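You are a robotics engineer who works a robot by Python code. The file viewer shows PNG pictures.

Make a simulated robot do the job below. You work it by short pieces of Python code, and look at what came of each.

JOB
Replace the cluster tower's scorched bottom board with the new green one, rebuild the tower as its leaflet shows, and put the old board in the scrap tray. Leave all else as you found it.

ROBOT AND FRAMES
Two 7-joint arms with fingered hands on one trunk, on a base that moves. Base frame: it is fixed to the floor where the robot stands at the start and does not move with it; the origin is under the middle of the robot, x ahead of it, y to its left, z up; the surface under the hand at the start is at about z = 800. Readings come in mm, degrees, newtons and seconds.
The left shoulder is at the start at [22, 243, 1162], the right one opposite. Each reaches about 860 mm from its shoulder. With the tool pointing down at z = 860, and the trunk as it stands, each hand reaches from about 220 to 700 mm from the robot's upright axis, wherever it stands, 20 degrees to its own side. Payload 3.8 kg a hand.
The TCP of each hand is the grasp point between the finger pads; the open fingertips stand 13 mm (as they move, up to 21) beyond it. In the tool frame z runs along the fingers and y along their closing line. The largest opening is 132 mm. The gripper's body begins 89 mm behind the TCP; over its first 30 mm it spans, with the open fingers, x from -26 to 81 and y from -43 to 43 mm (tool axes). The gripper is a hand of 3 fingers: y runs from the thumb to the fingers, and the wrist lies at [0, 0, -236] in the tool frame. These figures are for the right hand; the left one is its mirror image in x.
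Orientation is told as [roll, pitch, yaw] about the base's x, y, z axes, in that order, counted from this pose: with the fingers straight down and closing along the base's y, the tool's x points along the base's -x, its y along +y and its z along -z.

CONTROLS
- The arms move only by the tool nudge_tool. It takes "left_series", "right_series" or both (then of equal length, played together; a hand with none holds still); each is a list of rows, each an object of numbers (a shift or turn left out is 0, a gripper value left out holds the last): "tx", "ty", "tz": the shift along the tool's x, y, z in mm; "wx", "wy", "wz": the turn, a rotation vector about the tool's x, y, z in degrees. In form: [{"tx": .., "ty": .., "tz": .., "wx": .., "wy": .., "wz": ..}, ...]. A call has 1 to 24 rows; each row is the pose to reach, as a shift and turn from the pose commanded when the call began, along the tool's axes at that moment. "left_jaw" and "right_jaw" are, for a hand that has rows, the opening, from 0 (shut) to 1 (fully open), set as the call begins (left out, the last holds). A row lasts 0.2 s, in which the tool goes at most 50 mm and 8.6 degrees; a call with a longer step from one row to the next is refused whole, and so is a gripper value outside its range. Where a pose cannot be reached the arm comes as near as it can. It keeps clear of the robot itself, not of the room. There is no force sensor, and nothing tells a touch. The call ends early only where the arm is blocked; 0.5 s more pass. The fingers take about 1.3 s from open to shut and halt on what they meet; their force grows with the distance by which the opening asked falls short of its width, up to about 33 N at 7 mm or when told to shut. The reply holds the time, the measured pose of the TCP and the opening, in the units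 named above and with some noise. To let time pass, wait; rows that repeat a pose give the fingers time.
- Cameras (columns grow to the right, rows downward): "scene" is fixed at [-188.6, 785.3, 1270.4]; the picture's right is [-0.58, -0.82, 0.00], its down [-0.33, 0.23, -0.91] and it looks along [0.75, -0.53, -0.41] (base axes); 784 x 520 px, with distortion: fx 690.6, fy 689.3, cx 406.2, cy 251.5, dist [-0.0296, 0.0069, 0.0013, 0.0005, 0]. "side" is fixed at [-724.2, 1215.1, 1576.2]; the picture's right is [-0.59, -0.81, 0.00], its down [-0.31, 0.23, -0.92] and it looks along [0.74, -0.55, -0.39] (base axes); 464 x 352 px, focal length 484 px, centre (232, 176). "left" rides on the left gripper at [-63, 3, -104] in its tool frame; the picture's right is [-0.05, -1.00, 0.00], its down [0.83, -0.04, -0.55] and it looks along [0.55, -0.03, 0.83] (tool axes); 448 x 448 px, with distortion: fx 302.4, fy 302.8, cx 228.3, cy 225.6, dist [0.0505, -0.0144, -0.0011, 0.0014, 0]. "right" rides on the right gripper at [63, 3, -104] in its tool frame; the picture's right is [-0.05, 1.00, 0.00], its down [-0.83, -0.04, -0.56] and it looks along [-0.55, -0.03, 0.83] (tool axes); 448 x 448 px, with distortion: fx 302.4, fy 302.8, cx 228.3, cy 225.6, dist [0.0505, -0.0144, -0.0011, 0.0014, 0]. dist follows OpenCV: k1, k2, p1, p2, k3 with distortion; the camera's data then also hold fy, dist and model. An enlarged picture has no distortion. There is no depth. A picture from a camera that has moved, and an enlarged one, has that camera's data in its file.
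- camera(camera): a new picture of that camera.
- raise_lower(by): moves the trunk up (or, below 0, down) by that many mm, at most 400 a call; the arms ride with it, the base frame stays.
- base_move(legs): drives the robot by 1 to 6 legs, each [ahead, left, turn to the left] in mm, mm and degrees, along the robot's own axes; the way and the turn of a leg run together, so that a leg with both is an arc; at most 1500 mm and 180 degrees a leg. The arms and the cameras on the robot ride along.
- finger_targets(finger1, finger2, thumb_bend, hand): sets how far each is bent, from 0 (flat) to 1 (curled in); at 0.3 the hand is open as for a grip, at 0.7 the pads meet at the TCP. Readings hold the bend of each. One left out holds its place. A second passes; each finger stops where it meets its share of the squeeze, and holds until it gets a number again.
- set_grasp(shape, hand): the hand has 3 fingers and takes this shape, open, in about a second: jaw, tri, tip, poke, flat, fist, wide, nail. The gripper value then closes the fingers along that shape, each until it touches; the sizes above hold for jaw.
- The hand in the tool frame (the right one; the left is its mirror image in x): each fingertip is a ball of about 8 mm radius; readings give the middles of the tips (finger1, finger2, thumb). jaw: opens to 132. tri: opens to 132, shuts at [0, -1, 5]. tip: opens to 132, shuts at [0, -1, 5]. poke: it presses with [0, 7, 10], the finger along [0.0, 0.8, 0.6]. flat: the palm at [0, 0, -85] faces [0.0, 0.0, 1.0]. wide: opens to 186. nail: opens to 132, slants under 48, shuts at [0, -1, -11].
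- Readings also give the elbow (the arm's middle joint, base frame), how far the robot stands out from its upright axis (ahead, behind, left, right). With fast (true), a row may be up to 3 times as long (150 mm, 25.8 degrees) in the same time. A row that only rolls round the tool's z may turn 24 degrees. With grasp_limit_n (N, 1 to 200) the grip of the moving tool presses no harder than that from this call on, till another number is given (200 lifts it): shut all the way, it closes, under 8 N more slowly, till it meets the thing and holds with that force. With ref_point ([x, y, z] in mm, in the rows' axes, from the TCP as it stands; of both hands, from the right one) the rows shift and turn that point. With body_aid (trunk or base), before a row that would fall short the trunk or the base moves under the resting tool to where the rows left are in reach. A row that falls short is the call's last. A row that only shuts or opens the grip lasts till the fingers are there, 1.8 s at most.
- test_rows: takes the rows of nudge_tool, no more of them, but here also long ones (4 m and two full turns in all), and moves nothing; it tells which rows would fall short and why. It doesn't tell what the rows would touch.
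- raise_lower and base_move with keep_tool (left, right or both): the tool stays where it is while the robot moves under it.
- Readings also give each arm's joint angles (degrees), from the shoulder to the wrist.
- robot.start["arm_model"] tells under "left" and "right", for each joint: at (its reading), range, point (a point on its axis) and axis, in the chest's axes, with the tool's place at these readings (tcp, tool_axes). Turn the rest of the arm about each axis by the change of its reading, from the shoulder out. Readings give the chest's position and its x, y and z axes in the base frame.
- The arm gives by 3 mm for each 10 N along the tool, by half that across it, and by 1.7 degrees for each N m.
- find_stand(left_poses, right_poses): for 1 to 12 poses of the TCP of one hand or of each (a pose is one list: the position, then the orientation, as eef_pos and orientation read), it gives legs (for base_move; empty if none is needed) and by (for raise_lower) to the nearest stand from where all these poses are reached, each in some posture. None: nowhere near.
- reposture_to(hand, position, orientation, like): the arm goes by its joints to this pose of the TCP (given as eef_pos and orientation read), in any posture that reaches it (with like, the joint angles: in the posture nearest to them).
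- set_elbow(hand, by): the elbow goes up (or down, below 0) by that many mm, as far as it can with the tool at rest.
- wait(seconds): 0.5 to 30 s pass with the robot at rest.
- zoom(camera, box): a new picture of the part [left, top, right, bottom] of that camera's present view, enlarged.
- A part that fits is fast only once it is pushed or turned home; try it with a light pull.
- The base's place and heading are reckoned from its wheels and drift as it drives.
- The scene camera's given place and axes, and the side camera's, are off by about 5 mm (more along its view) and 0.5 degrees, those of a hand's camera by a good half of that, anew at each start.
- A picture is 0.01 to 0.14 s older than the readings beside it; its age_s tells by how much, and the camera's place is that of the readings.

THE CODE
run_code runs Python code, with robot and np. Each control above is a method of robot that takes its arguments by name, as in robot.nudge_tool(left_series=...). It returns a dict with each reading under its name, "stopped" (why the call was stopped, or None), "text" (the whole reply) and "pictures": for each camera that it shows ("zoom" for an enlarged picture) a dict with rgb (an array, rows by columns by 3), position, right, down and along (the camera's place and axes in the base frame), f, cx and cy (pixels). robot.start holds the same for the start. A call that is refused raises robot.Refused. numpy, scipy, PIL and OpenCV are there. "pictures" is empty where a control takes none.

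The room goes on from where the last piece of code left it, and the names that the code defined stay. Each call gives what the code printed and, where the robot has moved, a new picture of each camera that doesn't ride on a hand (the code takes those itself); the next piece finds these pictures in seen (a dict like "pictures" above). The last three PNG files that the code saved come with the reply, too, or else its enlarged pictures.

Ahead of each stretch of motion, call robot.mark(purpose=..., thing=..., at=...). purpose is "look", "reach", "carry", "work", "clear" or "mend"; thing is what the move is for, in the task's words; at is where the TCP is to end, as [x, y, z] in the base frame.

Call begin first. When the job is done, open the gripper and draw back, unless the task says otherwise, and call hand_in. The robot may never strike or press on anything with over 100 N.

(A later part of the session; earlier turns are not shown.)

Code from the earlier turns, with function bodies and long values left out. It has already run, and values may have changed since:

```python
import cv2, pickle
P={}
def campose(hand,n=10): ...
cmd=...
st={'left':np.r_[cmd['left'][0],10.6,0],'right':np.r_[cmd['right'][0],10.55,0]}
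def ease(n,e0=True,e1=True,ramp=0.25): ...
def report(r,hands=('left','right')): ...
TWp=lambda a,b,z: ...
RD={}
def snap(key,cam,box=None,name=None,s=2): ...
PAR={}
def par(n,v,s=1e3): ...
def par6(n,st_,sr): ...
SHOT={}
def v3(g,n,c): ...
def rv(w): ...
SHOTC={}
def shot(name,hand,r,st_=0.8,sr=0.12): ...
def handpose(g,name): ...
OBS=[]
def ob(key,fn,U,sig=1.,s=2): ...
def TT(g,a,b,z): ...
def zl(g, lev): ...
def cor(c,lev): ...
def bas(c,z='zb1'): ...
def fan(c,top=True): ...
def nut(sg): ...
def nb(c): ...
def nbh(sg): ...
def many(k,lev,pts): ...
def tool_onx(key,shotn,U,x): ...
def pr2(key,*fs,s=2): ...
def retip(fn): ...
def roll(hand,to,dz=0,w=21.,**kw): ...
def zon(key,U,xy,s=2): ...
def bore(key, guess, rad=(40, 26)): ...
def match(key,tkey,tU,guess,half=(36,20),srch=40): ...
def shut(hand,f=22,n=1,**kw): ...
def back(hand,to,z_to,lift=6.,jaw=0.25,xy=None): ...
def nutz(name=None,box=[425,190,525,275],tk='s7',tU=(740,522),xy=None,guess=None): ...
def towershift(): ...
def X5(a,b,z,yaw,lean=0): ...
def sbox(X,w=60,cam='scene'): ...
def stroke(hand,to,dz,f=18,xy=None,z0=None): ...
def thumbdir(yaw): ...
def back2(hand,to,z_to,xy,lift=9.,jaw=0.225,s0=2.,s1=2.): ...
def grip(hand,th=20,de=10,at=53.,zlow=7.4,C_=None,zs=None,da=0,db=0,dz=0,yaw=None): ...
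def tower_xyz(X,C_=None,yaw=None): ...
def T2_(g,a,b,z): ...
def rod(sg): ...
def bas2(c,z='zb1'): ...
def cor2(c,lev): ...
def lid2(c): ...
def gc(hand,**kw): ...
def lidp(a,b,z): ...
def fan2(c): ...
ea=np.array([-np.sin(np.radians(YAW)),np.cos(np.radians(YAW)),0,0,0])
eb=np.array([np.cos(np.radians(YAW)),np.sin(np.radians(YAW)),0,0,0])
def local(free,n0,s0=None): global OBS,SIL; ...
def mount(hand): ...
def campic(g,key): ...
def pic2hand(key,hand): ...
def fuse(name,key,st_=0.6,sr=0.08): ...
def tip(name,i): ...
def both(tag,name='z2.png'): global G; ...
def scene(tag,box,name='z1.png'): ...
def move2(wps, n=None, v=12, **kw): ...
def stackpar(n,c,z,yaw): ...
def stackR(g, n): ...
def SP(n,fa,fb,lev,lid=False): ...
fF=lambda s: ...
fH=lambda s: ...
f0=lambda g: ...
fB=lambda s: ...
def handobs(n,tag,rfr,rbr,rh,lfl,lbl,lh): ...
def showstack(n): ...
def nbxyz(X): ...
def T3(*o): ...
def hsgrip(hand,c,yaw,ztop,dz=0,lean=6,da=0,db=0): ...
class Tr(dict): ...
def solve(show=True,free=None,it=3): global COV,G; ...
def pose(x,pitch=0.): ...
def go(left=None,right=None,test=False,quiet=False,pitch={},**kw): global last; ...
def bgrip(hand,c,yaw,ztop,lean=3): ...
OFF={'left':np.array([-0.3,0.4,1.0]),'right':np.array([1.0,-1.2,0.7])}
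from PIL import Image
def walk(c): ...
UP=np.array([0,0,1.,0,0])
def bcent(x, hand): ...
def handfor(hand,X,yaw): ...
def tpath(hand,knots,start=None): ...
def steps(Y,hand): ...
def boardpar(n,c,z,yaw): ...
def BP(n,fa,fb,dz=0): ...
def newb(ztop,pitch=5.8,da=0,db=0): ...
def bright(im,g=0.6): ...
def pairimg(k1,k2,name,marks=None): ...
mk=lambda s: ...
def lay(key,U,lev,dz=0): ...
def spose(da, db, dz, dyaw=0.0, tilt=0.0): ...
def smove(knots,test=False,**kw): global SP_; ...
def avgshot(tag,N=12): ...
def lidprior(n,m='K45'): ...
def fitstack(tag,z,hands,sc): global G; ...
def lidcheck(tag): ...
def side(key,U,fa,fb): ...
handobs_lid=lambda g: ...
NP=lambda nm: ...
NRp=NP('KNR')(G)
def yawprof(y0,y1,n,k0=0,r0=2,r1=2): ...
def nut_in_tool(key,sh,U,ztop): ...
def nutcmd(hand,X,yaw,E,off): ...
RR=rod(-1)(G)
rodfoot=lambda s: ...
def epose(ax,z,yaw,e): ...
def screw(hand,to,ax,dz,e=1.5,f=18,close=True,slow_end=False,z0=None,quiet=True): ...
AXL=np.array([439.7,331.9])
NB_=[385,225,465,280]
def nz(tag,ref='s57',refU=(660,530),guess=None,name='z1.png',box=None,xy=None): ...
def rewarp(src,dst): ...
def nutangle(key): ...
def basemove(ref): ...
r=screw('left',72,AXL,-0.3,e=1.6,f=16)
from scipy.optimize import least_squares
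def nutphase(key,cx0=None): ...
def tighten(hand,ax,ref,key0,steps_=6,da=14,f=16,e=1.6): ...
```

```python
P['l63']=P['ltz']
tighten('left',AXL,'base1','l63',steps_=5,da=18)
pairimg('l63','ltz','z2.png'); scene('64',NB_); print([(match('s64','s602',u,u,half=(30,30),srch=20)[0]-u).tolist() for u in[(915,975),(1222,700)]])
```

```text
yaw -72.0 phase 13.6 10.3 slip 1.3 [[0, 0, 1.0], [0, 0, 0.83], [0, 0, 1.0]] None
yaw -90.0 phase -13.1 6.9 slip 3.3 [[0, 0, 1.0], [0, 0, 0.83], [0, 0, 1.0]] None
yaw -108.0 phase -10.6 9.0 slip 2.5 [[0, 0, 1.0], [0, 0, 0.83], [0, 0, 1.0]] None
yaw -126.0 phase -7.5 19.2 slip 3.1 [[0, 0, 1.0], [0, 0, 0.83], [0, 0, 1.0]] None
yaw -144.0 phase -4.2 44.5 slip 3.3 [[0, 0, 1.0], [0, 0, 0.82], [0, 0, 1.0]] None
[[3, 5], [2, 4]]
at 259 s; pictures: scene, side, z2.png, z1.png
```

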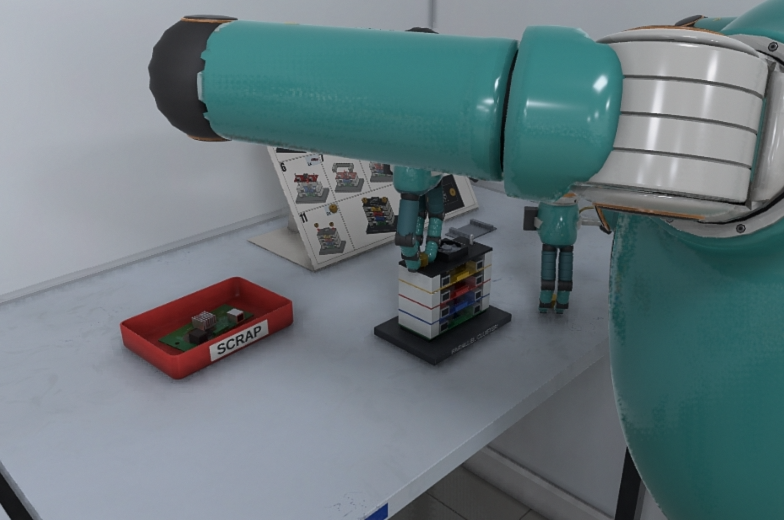

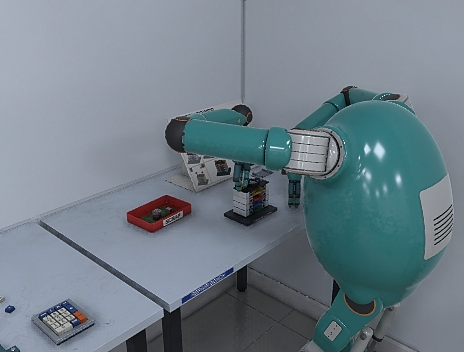

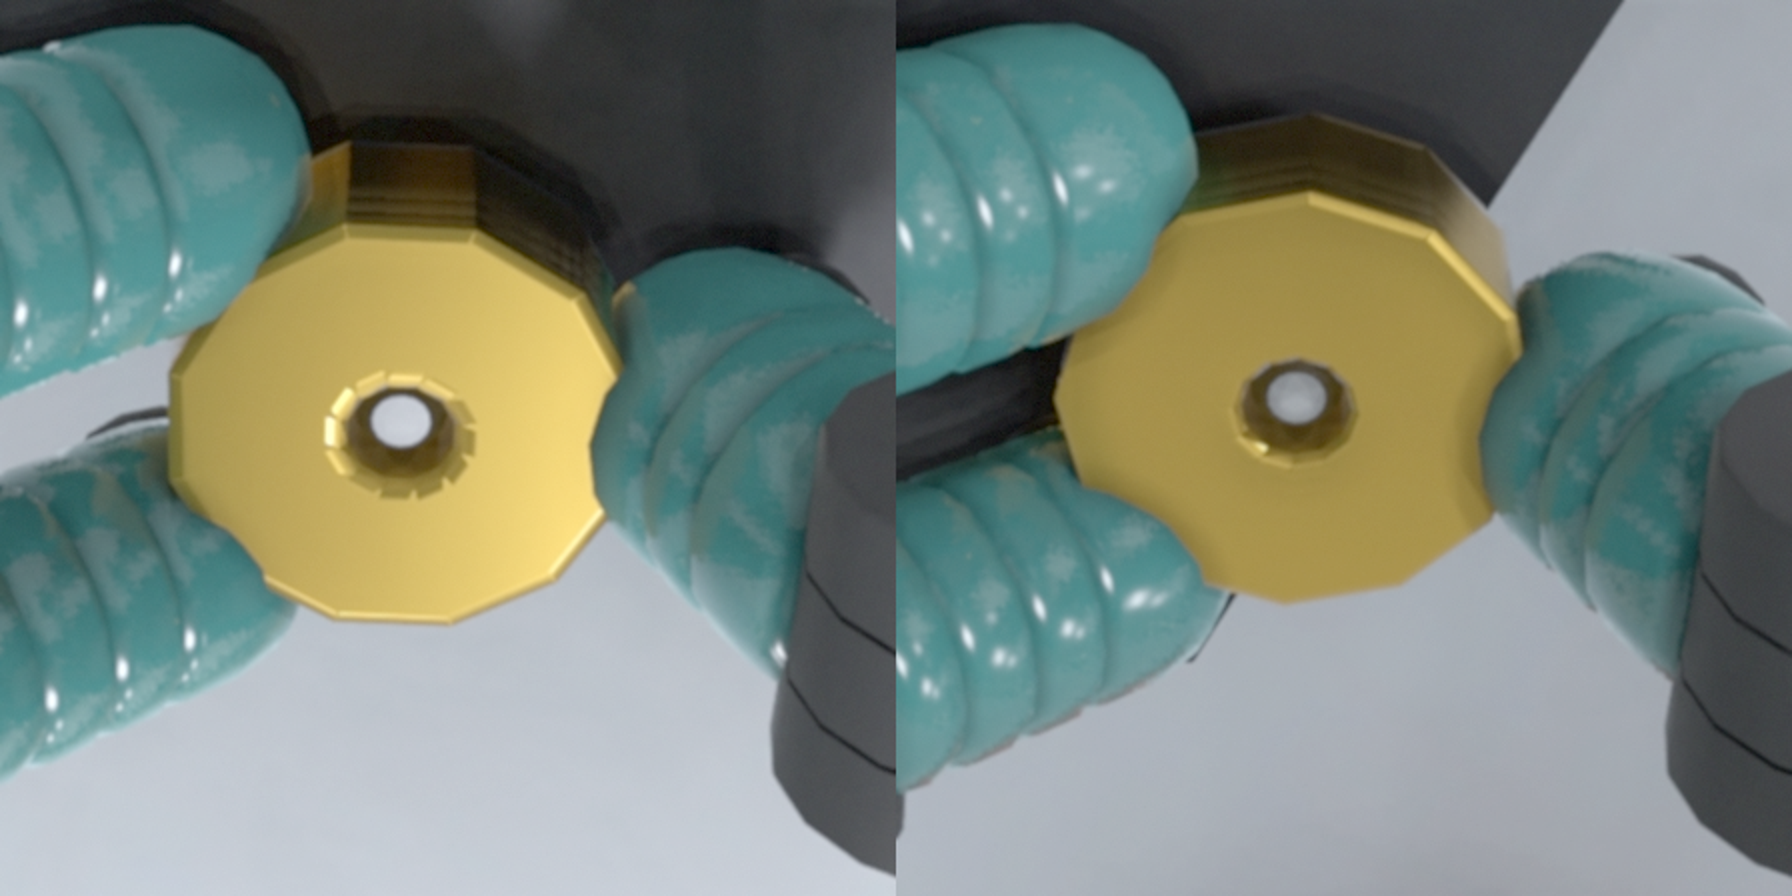

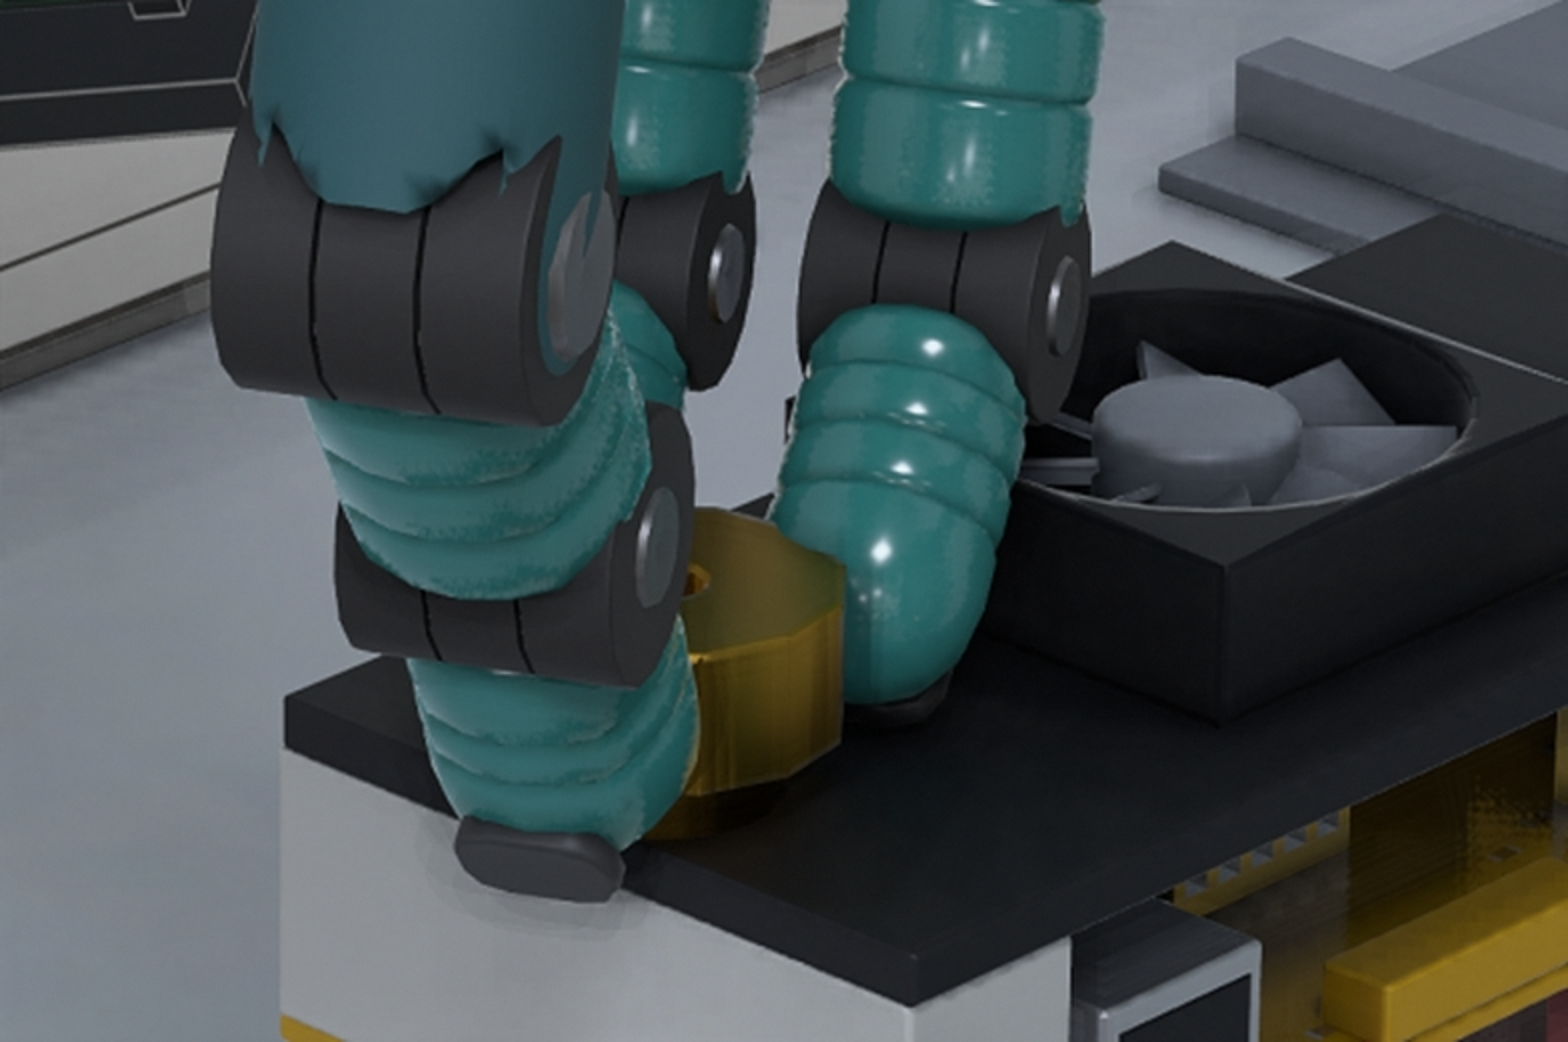

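```python
print([ (k,RD[k]['cam'],RD[k]['st'][RD[k]['cam']].round(1).tolist(),round(P[k]['f'])) for k in RD if k in('r3','r4','r5','r6','r7','r10','l1','l2','l3','l4','l5','l6','l7')])
def crop(k,c,fref=1140.,w=56):
    s=P[k]['f']/fref; im=P[k]['rgb']; n=int(w*s); u,v=c
    return cv2.resize(bright(im[v-n:v+n,u-n:u+n],0.8),(448,448),interpolation=cv2.INTER_CUBIC)
def borec(k):
    im=P[k]['rgb'].astype(float); c=(im[...,0]-im[...,2])/(im[...,0]+im[...,2]+20); m=(c>0.3)&(im[...,0]>im[...,1]*1.08); m[:100]=0; m[350:]=0
    ys,xs=np.nonzero(m); return int(xs.mean()),int(ys.mean()+22*P[k]['f']/1140.)
ks=[k for k in('r4','r5','r6','r7','l4','l5','l60z','ltz') if k in P]; print(ks,[round(P[k]['f']) for k in ks])
T=[crop(k,borec(k)) for k in ks]; T+= [np.zeros_like(T[0])]*(8-len(T))
Image.fromarray(np.vstack([np.hstack(T[:4]),np.hstack(T[4:])])).save('z2.png')
```

```text
[('l2', 'left', [388.0, 544.7, 1000.0, -80.0, 0.0], 302), ('r3', 'right', [459.1, 230.5, 966.0, -140.0, 0.0], 302), ('r4', 'right', [458.0, 231.4, 929.2, -140.0, 0.0], 756), ('r5', 'right', [458.0, 230.8, 927.0, -140.0, 0.0], 756), ('r6', 'right', [458.0, 230.8, 927.0, -104.0, 0.0], 756), ('r7', 'right', [458.0, 230.8, 927.0, 164.0, 0.0], 756), ('r10', 'right', [458.0, 230.8, 929.9, 166.0, 0.0], 756), ('l3', 'left', [438.0, 340.4, 1015.0, -80.0, 0.0], 302), ('l4', 'left', [439.6, 331.3, 926.6, -104.0, 0.0], 756), ('l5', 'left', [440.1, 332.2, 926.1, 182.0, 0.0], 756), ('l6', 'left', [438.4, 333.1, 926.4, -118.0, 0.0], 756), ('l7', 'left', [440.1, 332.2, 930.5, 182.0, 0.0], 756)]
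['r4', 'r5', 'r6', 'r7', 'l4', 'l5', 'l60z', 'ltz'] [756, 756, 756, 756, 756, 756, 1131, 1131]
at 259 s; pictures: z2.png
```

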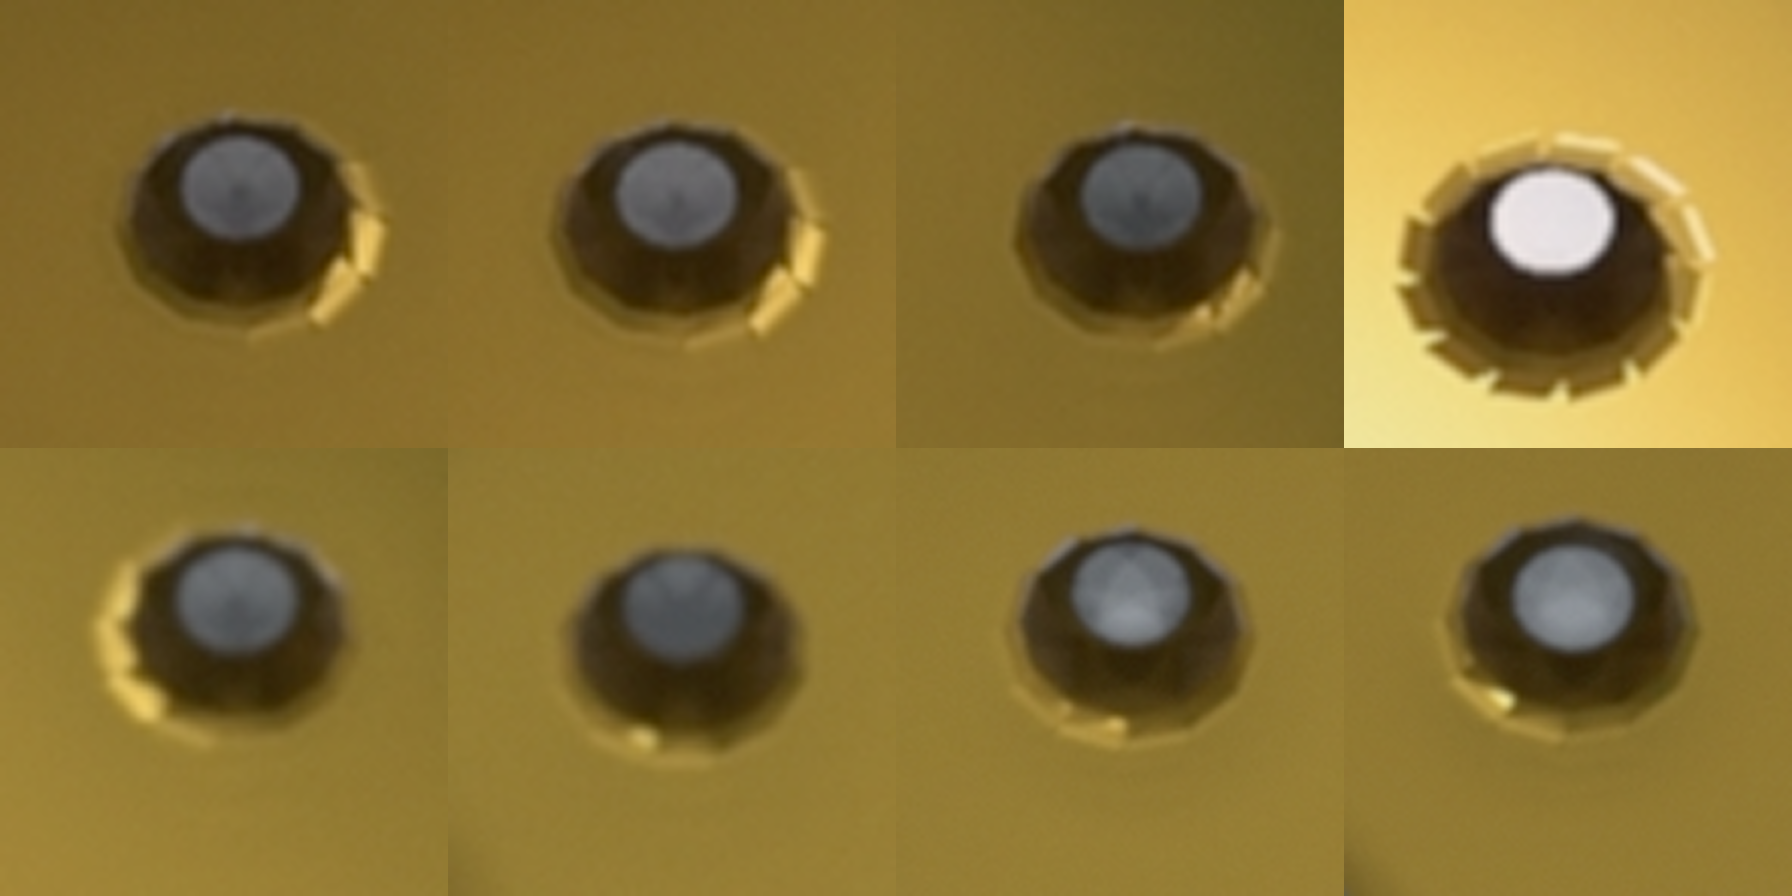

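```python
x=st['left'].copy(); x[:2]=AXL+2*thumbdir(x[3])
REST=X5(205,-15,985,-95)
YL=tpath('left',[(2,x+0.4*UP),(5,x+24*UP),(9,X5(120,-6,975,-124)),(14,REST)]); YL[:,3]=yawprof(x[3],-95,14,3,2,2)
xr=st['right'].copy(); xr[:2]+=2.2*thumbdir(xr[3]); xr[2]+=0.2
robot.mark(purpose='clear',thing='left brass nut (the right hand takes the other nut)',at=REST[:3].tolist())
print(steps(YL,'left'))
go(left=YL,right=[xr],left_jaw=0.24,right_jaw=0.,grasp_limit_n=12)
both('65'); snap('r65z','right',[168,155,288,275],'z3.png'); SHOT['r65z']=('right','R65')
z,UB,sc=nz('65',ref='s59',refU=(659,540),guess=(660,578)); print(basemove('base1'))
```

```text
([0.0, 0.0, 5.0, 10.0, 9.0, 10.0, 19.0, 23.0, 20.0, 20.0, 23.0, 21.0, 16.0, 6.0], np.float64(5.4))
left cmd [396.6 479.5 985.  -95.    0. ] err [0.1 0.  1.2] [-0.2  0.1 -0.2] w 31.2 q [94, 77, -72, 123, -80, 86, -129] tips [[-12.4, 23.1, 5.3], [12.6, 24.0, 4.6], [0.3, -25.1, 4.1]]
right cmd [416.7 111.4 816.   50.    0. ] err [ 1.8 -0.5  1.3] [-0.2 -0.1  0. ] w 15.1 q [83, 58, -87, 126, 74, -74, -42] tips [[12.0, 16.1, 4.7], [-11.4, 15.2, 4.5], [-0.1, -15.5, 4.3]]
t 262.7 stopped None
65 bore [657 576] 0.93 z 926.85 lat 0.27
[[0, 0, 1.0], [0, 0, 0.78], [0, 0, 1.0]]
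at 263 s; pictures: scene, side, z2.png, z3.png, z1.png
```

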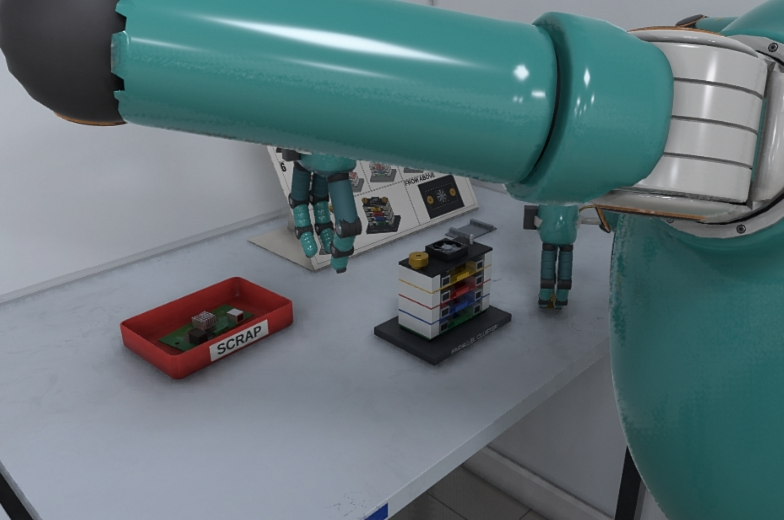

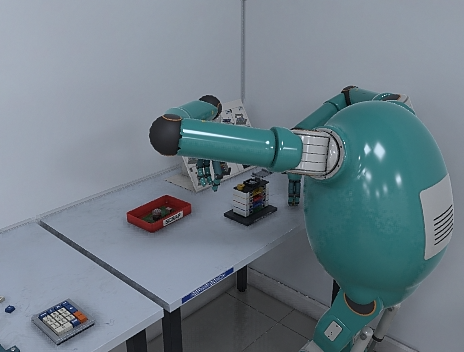

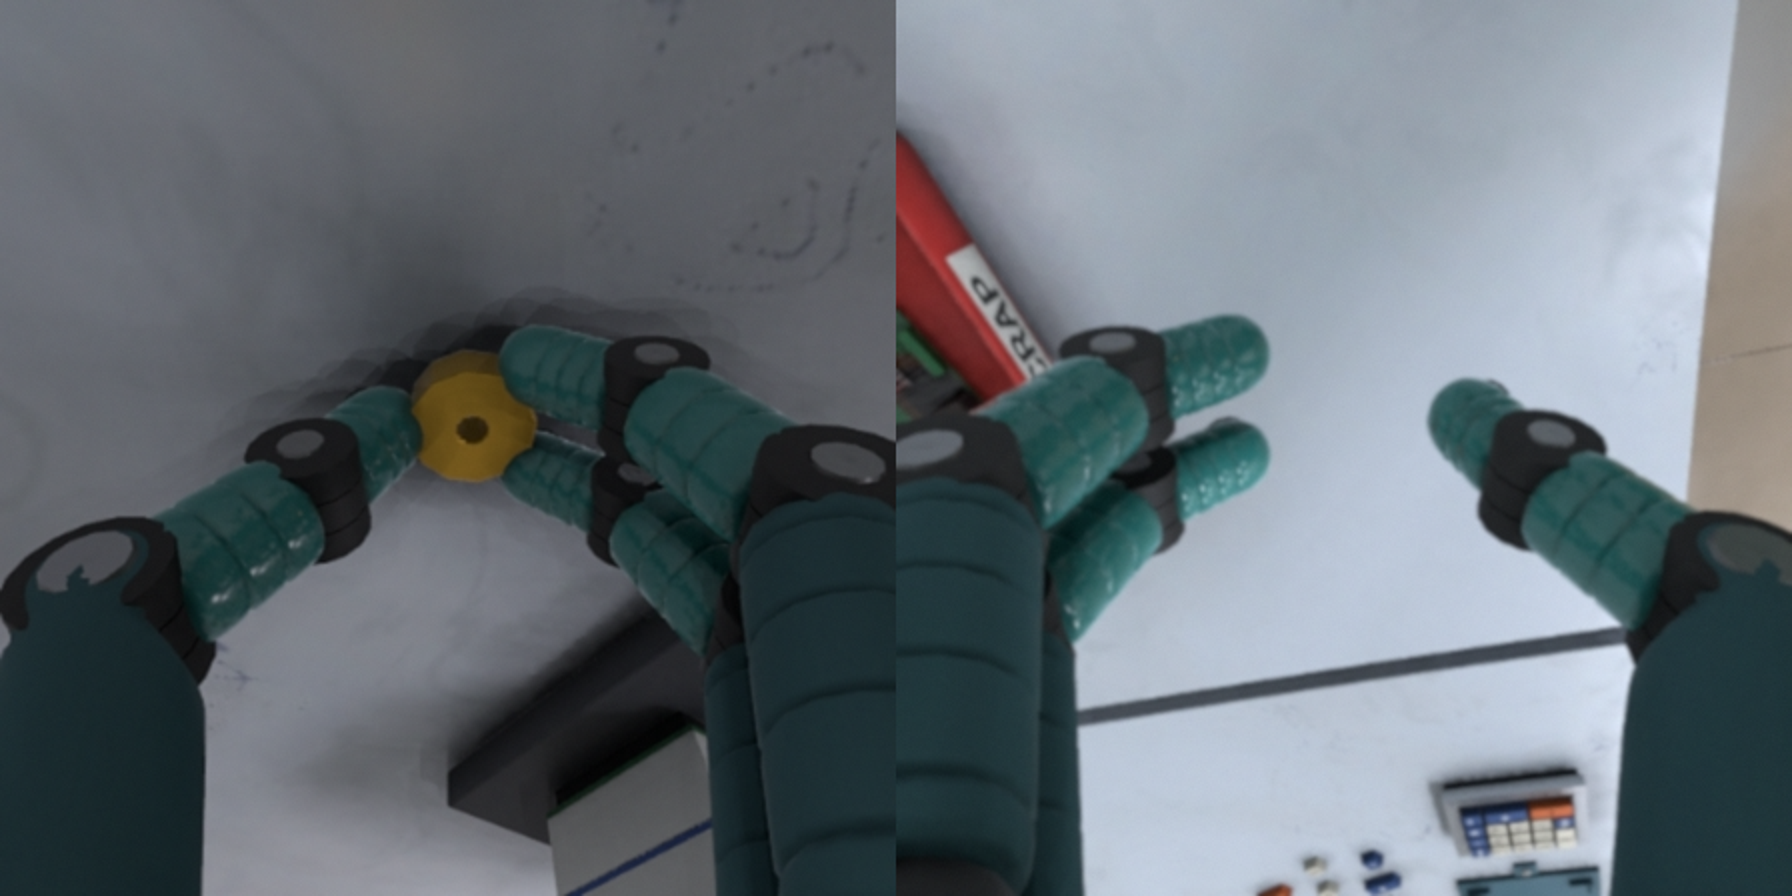

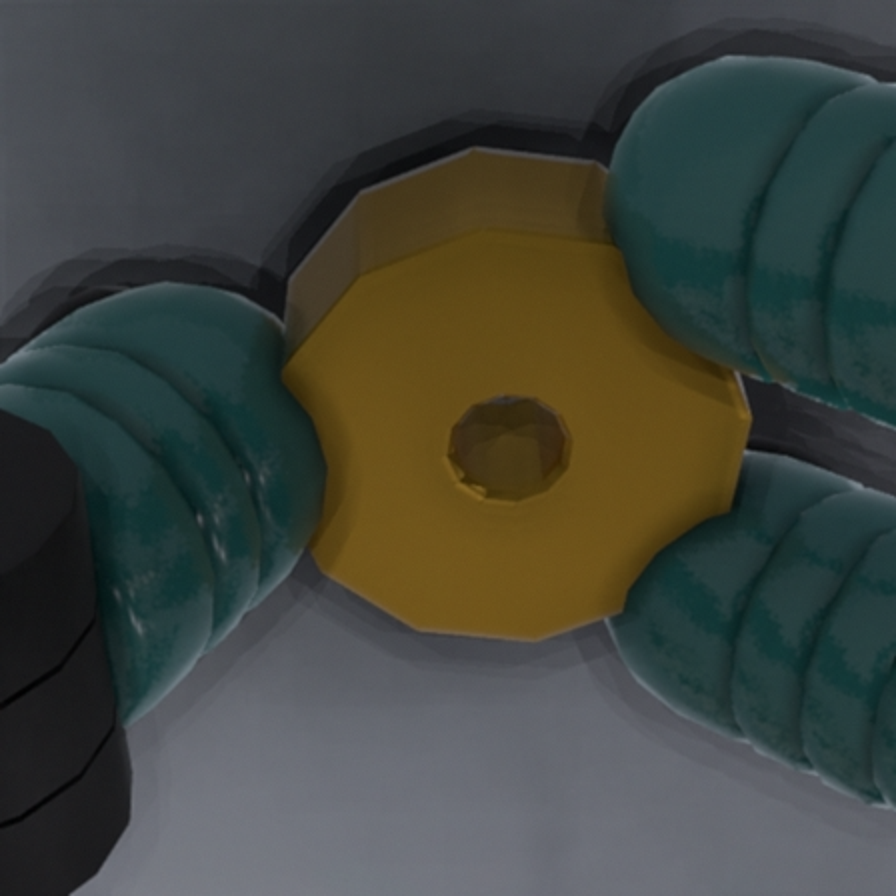

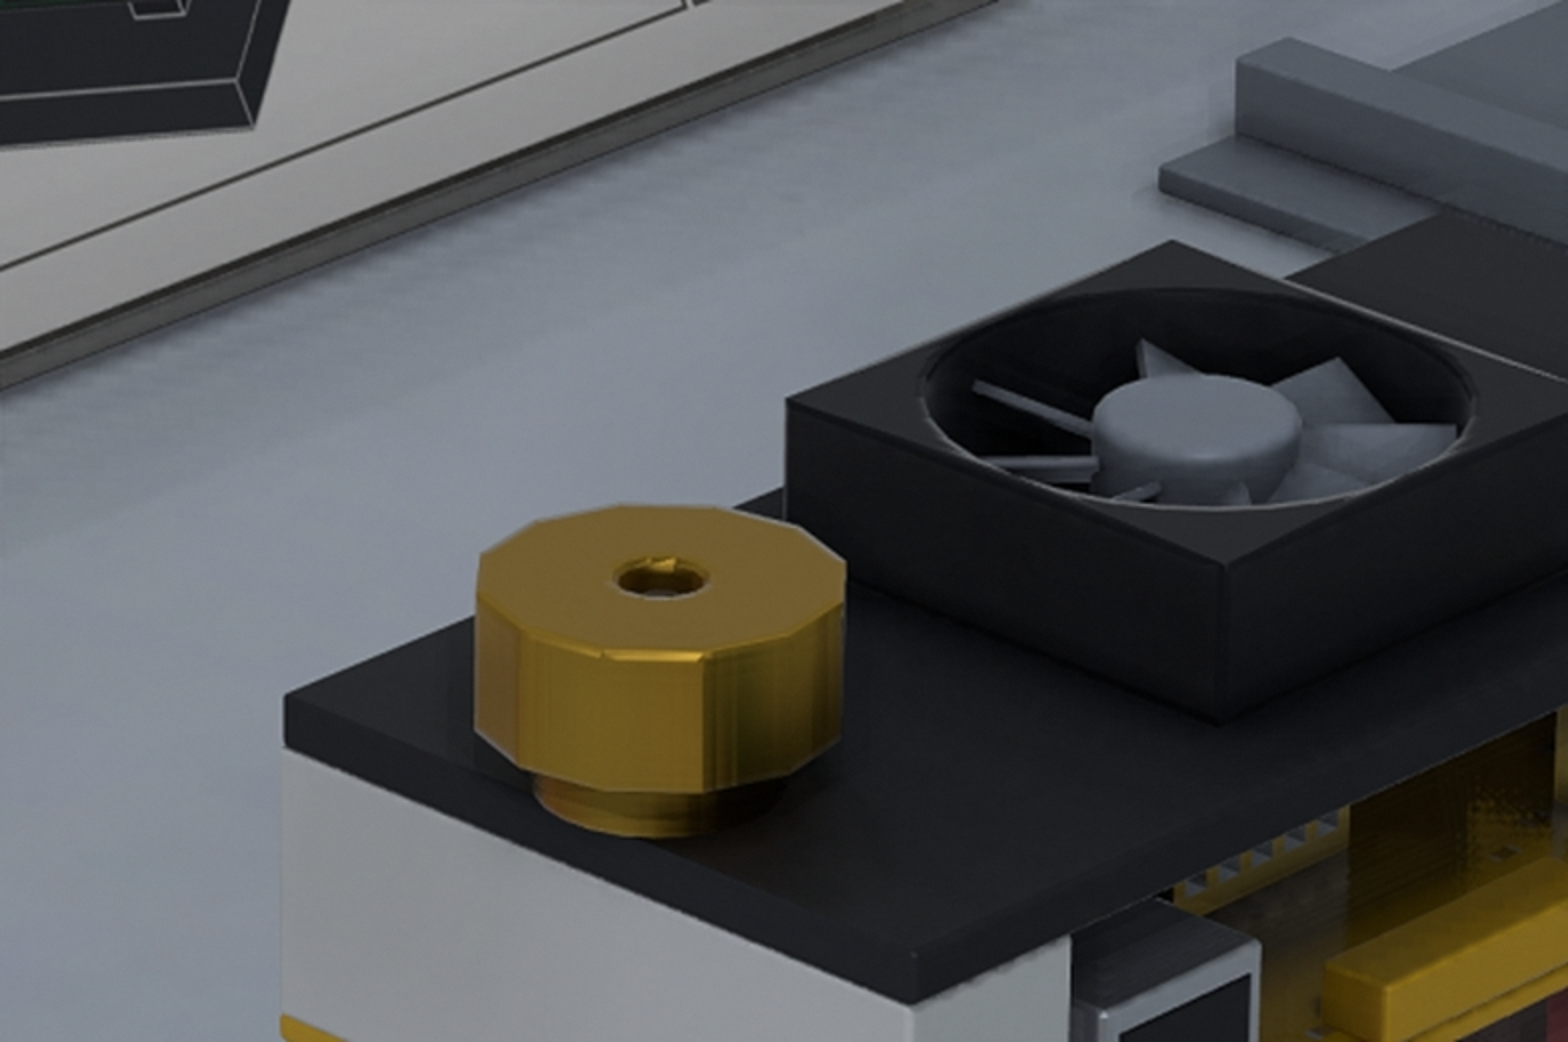

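```python
n0=len(OBS); ob('r65',bas2('br'),(448,806),1.); 
for i in range(3): PAR[f'R65_t{i}'][0]=PAR[f'R65_t{i}'][1]=((cmd['right'][0]+OFF['right']-SHOTC['R65'])*0.6)[i]
G={k:PAR[k][0] for k in PAR}
ER=nut_in_tool('r65z','R65',(509,449),NRp[2]); print(ER)
ER=ER*[1,0.8,1]+[0,0,0.6]
HVR=nutcmd('right',RR+[0,0,15.3+4.5],170,ER,np.array([1.0,-1.2,0.6])); print(HVR)
x=st['right'].copy()
YR=tpath('right',[(3,x+15*UP),(7,X5(-148,-59,882,0)),(12,X5(-88,-20,952,0)),(15,HVR+6*UP-4*ea-2*eb),(18,HVR)]); YR[:,3]=yawprof(x[3],170,18,0,2,1)
print(steps(YR,'right'))
r=go(right=YR,test=True)
if 'every row is in reach' in r['text']:
    robot.mark(purpose='carry',thing='right brass nut',at=HVR[:3].tolist())
    go(right=YR)
RB_=[432,205,512,260]
both('66'); scene('66',RB_); snap('r66z','right',[168,155,288,275],'z3.png'); SHOT['r66z']=('right','R66')
```

```text
[0.56 2.92 0.9 ]
[458.12 233.24 945.9  170.     0.  ]
([2.0, 6.0, 7.0, 9.0, 13.0, 15.0, 15.0, 18.0, 23.0, 24.0, 22.0, 16.0, 16.0, 15.0, 8.0, 3.0, 3.0, 2.0], np.float64(7.3))
18 rows: every row is in reach
right fingertips at the last pose, as now bent (base frame): [[468.0, 214.0, 941.0], [444.0, 218.0, 941.0], [462.0, 247.0, 942.0]]
right cmd [458.1 233.2 945.9 170.    0. ] err [ 0.7 -0.5  0.1] [-0.2 -0.1 -0.1] w 14.9 q [102, 43, -80, 108, 95, -83, -164] tips [[12.0, 16.1, 4.7], [-11.2, 15.2, 5.3], [-0.1, -15.5, 4.3]]
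t 266.8 stopped None
at 267 s; pictures: scene, side, z2.png, z1.png, z3.png
```

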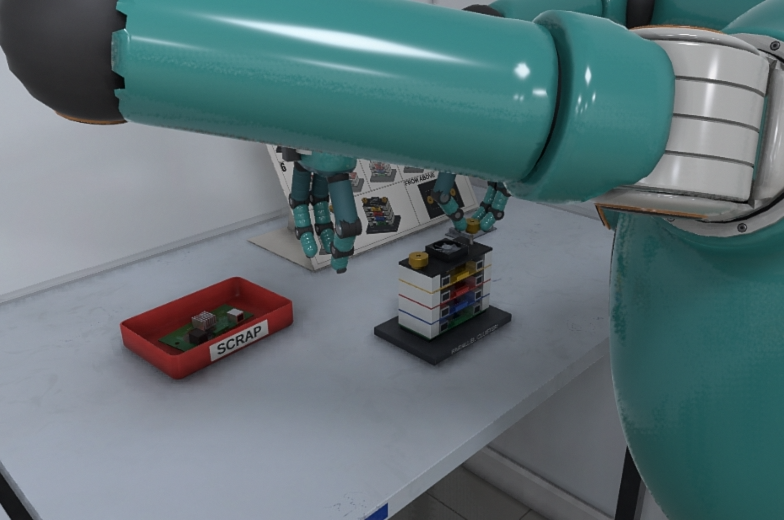

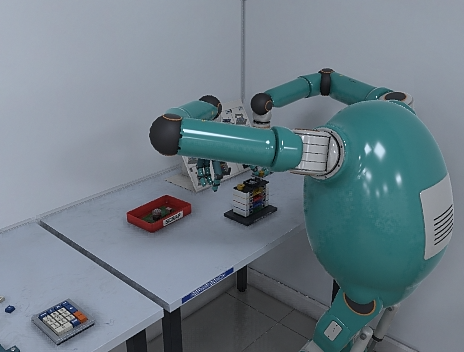

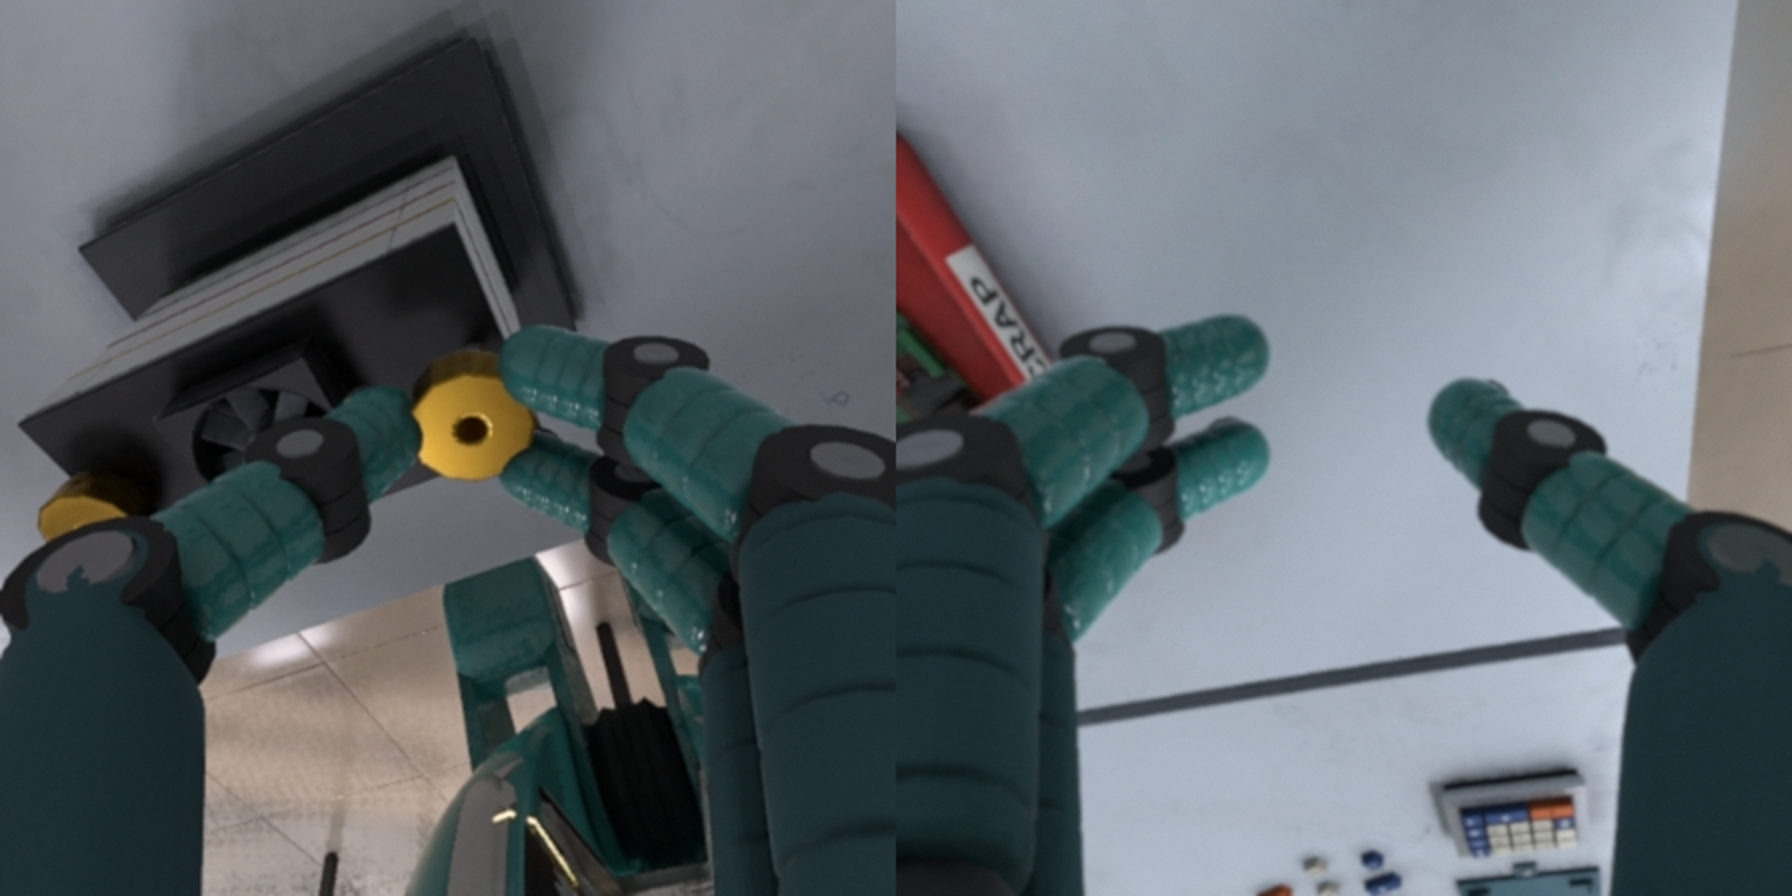

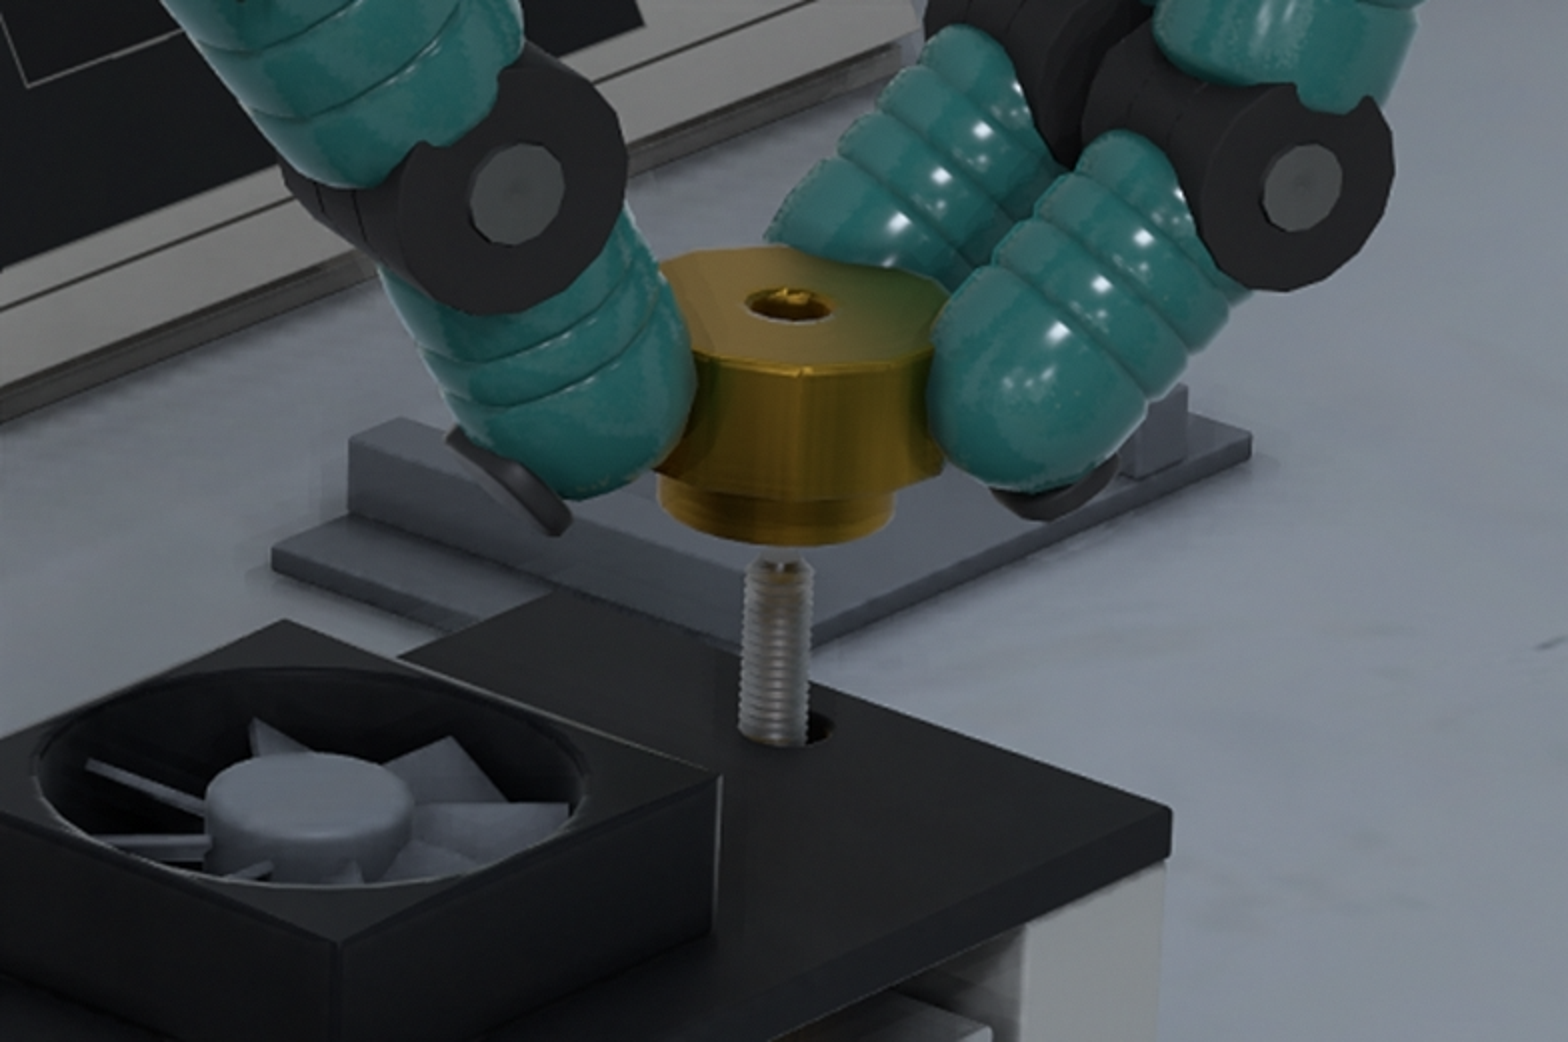

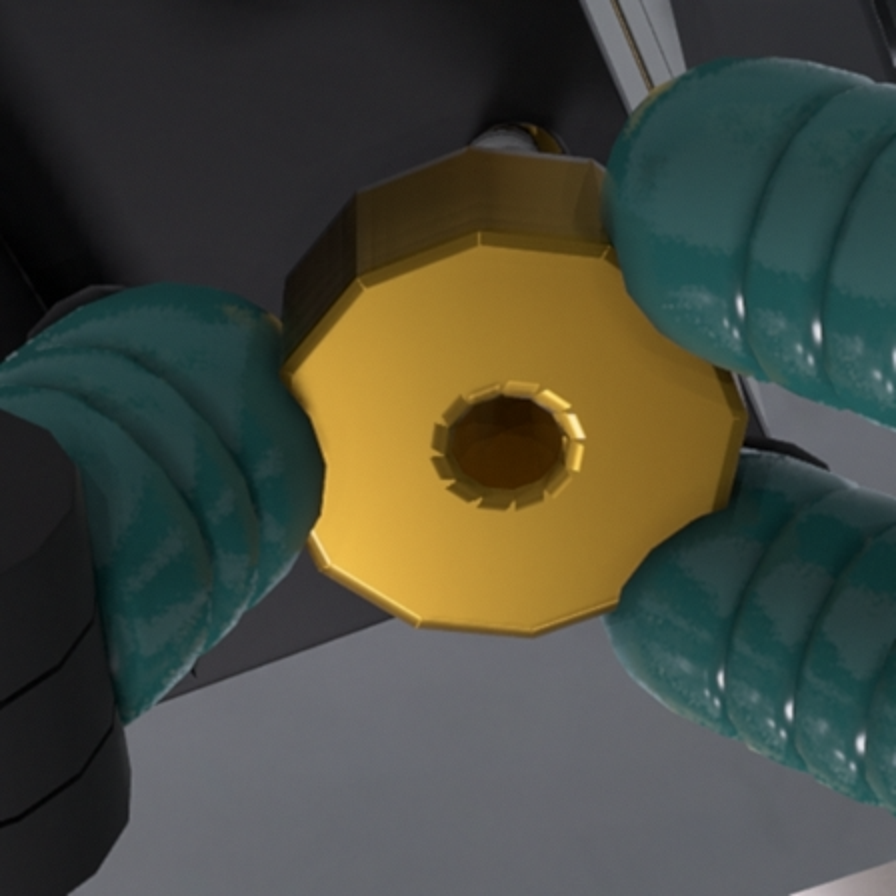

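```python
n0=len(OBS); nm='KN66'; par(nm+'x',RR[0]);par(nm+'y',RR[1]);par(nm+'z',945.)
ob('s66',NP(nm),(790,304),1.5); ob('r66z',NP(nm),(508,446),2); ob('r66',bas2('bl'),(79,248),1.); ob('r66',bas2('br'),(478,44),2.5)
lidc=lambda sa,sb:(lambda g:T2_(g,sa*g['L']/2-0.9,sb*g['W']/2-0.5,911.9))
ob('r66',lidc(1,1),(18,424),3); ob('r66',lidc(-1,1),(455,222),3)
G={k:PAR[k][0] for k in PAR}
local(lambda k:k.startswith(nm) or k.startswith('R66_'),n0)
X=NP(nm)(G); p,R=handpose(G,'R66'); print('nut-rod',(X-RR).round(2),[COV[nm+k].round(2) for k in 'xyz'],'tool',(R.T@(X-p)).round(2),'actual-cmd',(p-cmd['right'][0]).round(2))
print(pr2('s66',rod(-1),rodfoot(-1)),pr2('r66z',X,rodfoot(-1)), zon('s66',(790,304),RR[:2]),zon('s66',(777,504),RR[:2]))
```

```text
res [('s66', [0.3, -0.1]), ('r66z', [-0.4, -0.2]), ('r66', [-0.2, 1.4]), ('r66', [-2.9, -5.5]), ('r66', [0.9, -0.0]), ('r66', [1.1, 2.1])]
nut-rod [-0.77  0.7  19.69] [np.float64(0.37), np.float64(0.32), np.float64(0.25)] tool [0.51 2.86 1.3 ] actual-cmd [0.36 0.01 0.27]
[[780.0, 557.0], [772.0, 733.0]] [[508.0, 446.0], [502.0, 160.0]] (np.float64(944.4408487756766), np.float64(0.03883476390722294)) (np.float64(929.2080766214129), np.float64(0.34309503649620143))
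at 267 s; pictures: none, as the robot has not moved
```

```python
x=st['right']+[0.55,-0.75,-2.0,0,0]; y=x+[0,0,-13.0,0,0]
go(right=tpath('right',[(2,x),(7,y)]))
zr_,UR,sc=nz('67',ref='s66',refU=(790,304),guess=(783,490),box=RB_,xy=RR[:2]); snap('r67z','right',[168,155,288,275],'z3.png'); print(basemove('base1'))
```

```text
right cmd [458.7 232.5 930.9 170.    0. ] err [ 2.  -0.5 -0.5] [-0.2 -0.1 -0.2] w 12.5 q [100, 43, -80, 107, 93, -82, -164] tips [[12.1, 14.0, 4.3], [-11.6, 13.5, 5.1], [-0.1, -13.1, 4.3]]
t 268.4 stopped None
67 bore [782 491] 0.96 z 930.22 lat 0.03
[[0, 0, 1.0], [0, 0, 0.72], [0, 0, 1.0]]
at 268 s; pictures: scene, side, z1.png, z3.png
```

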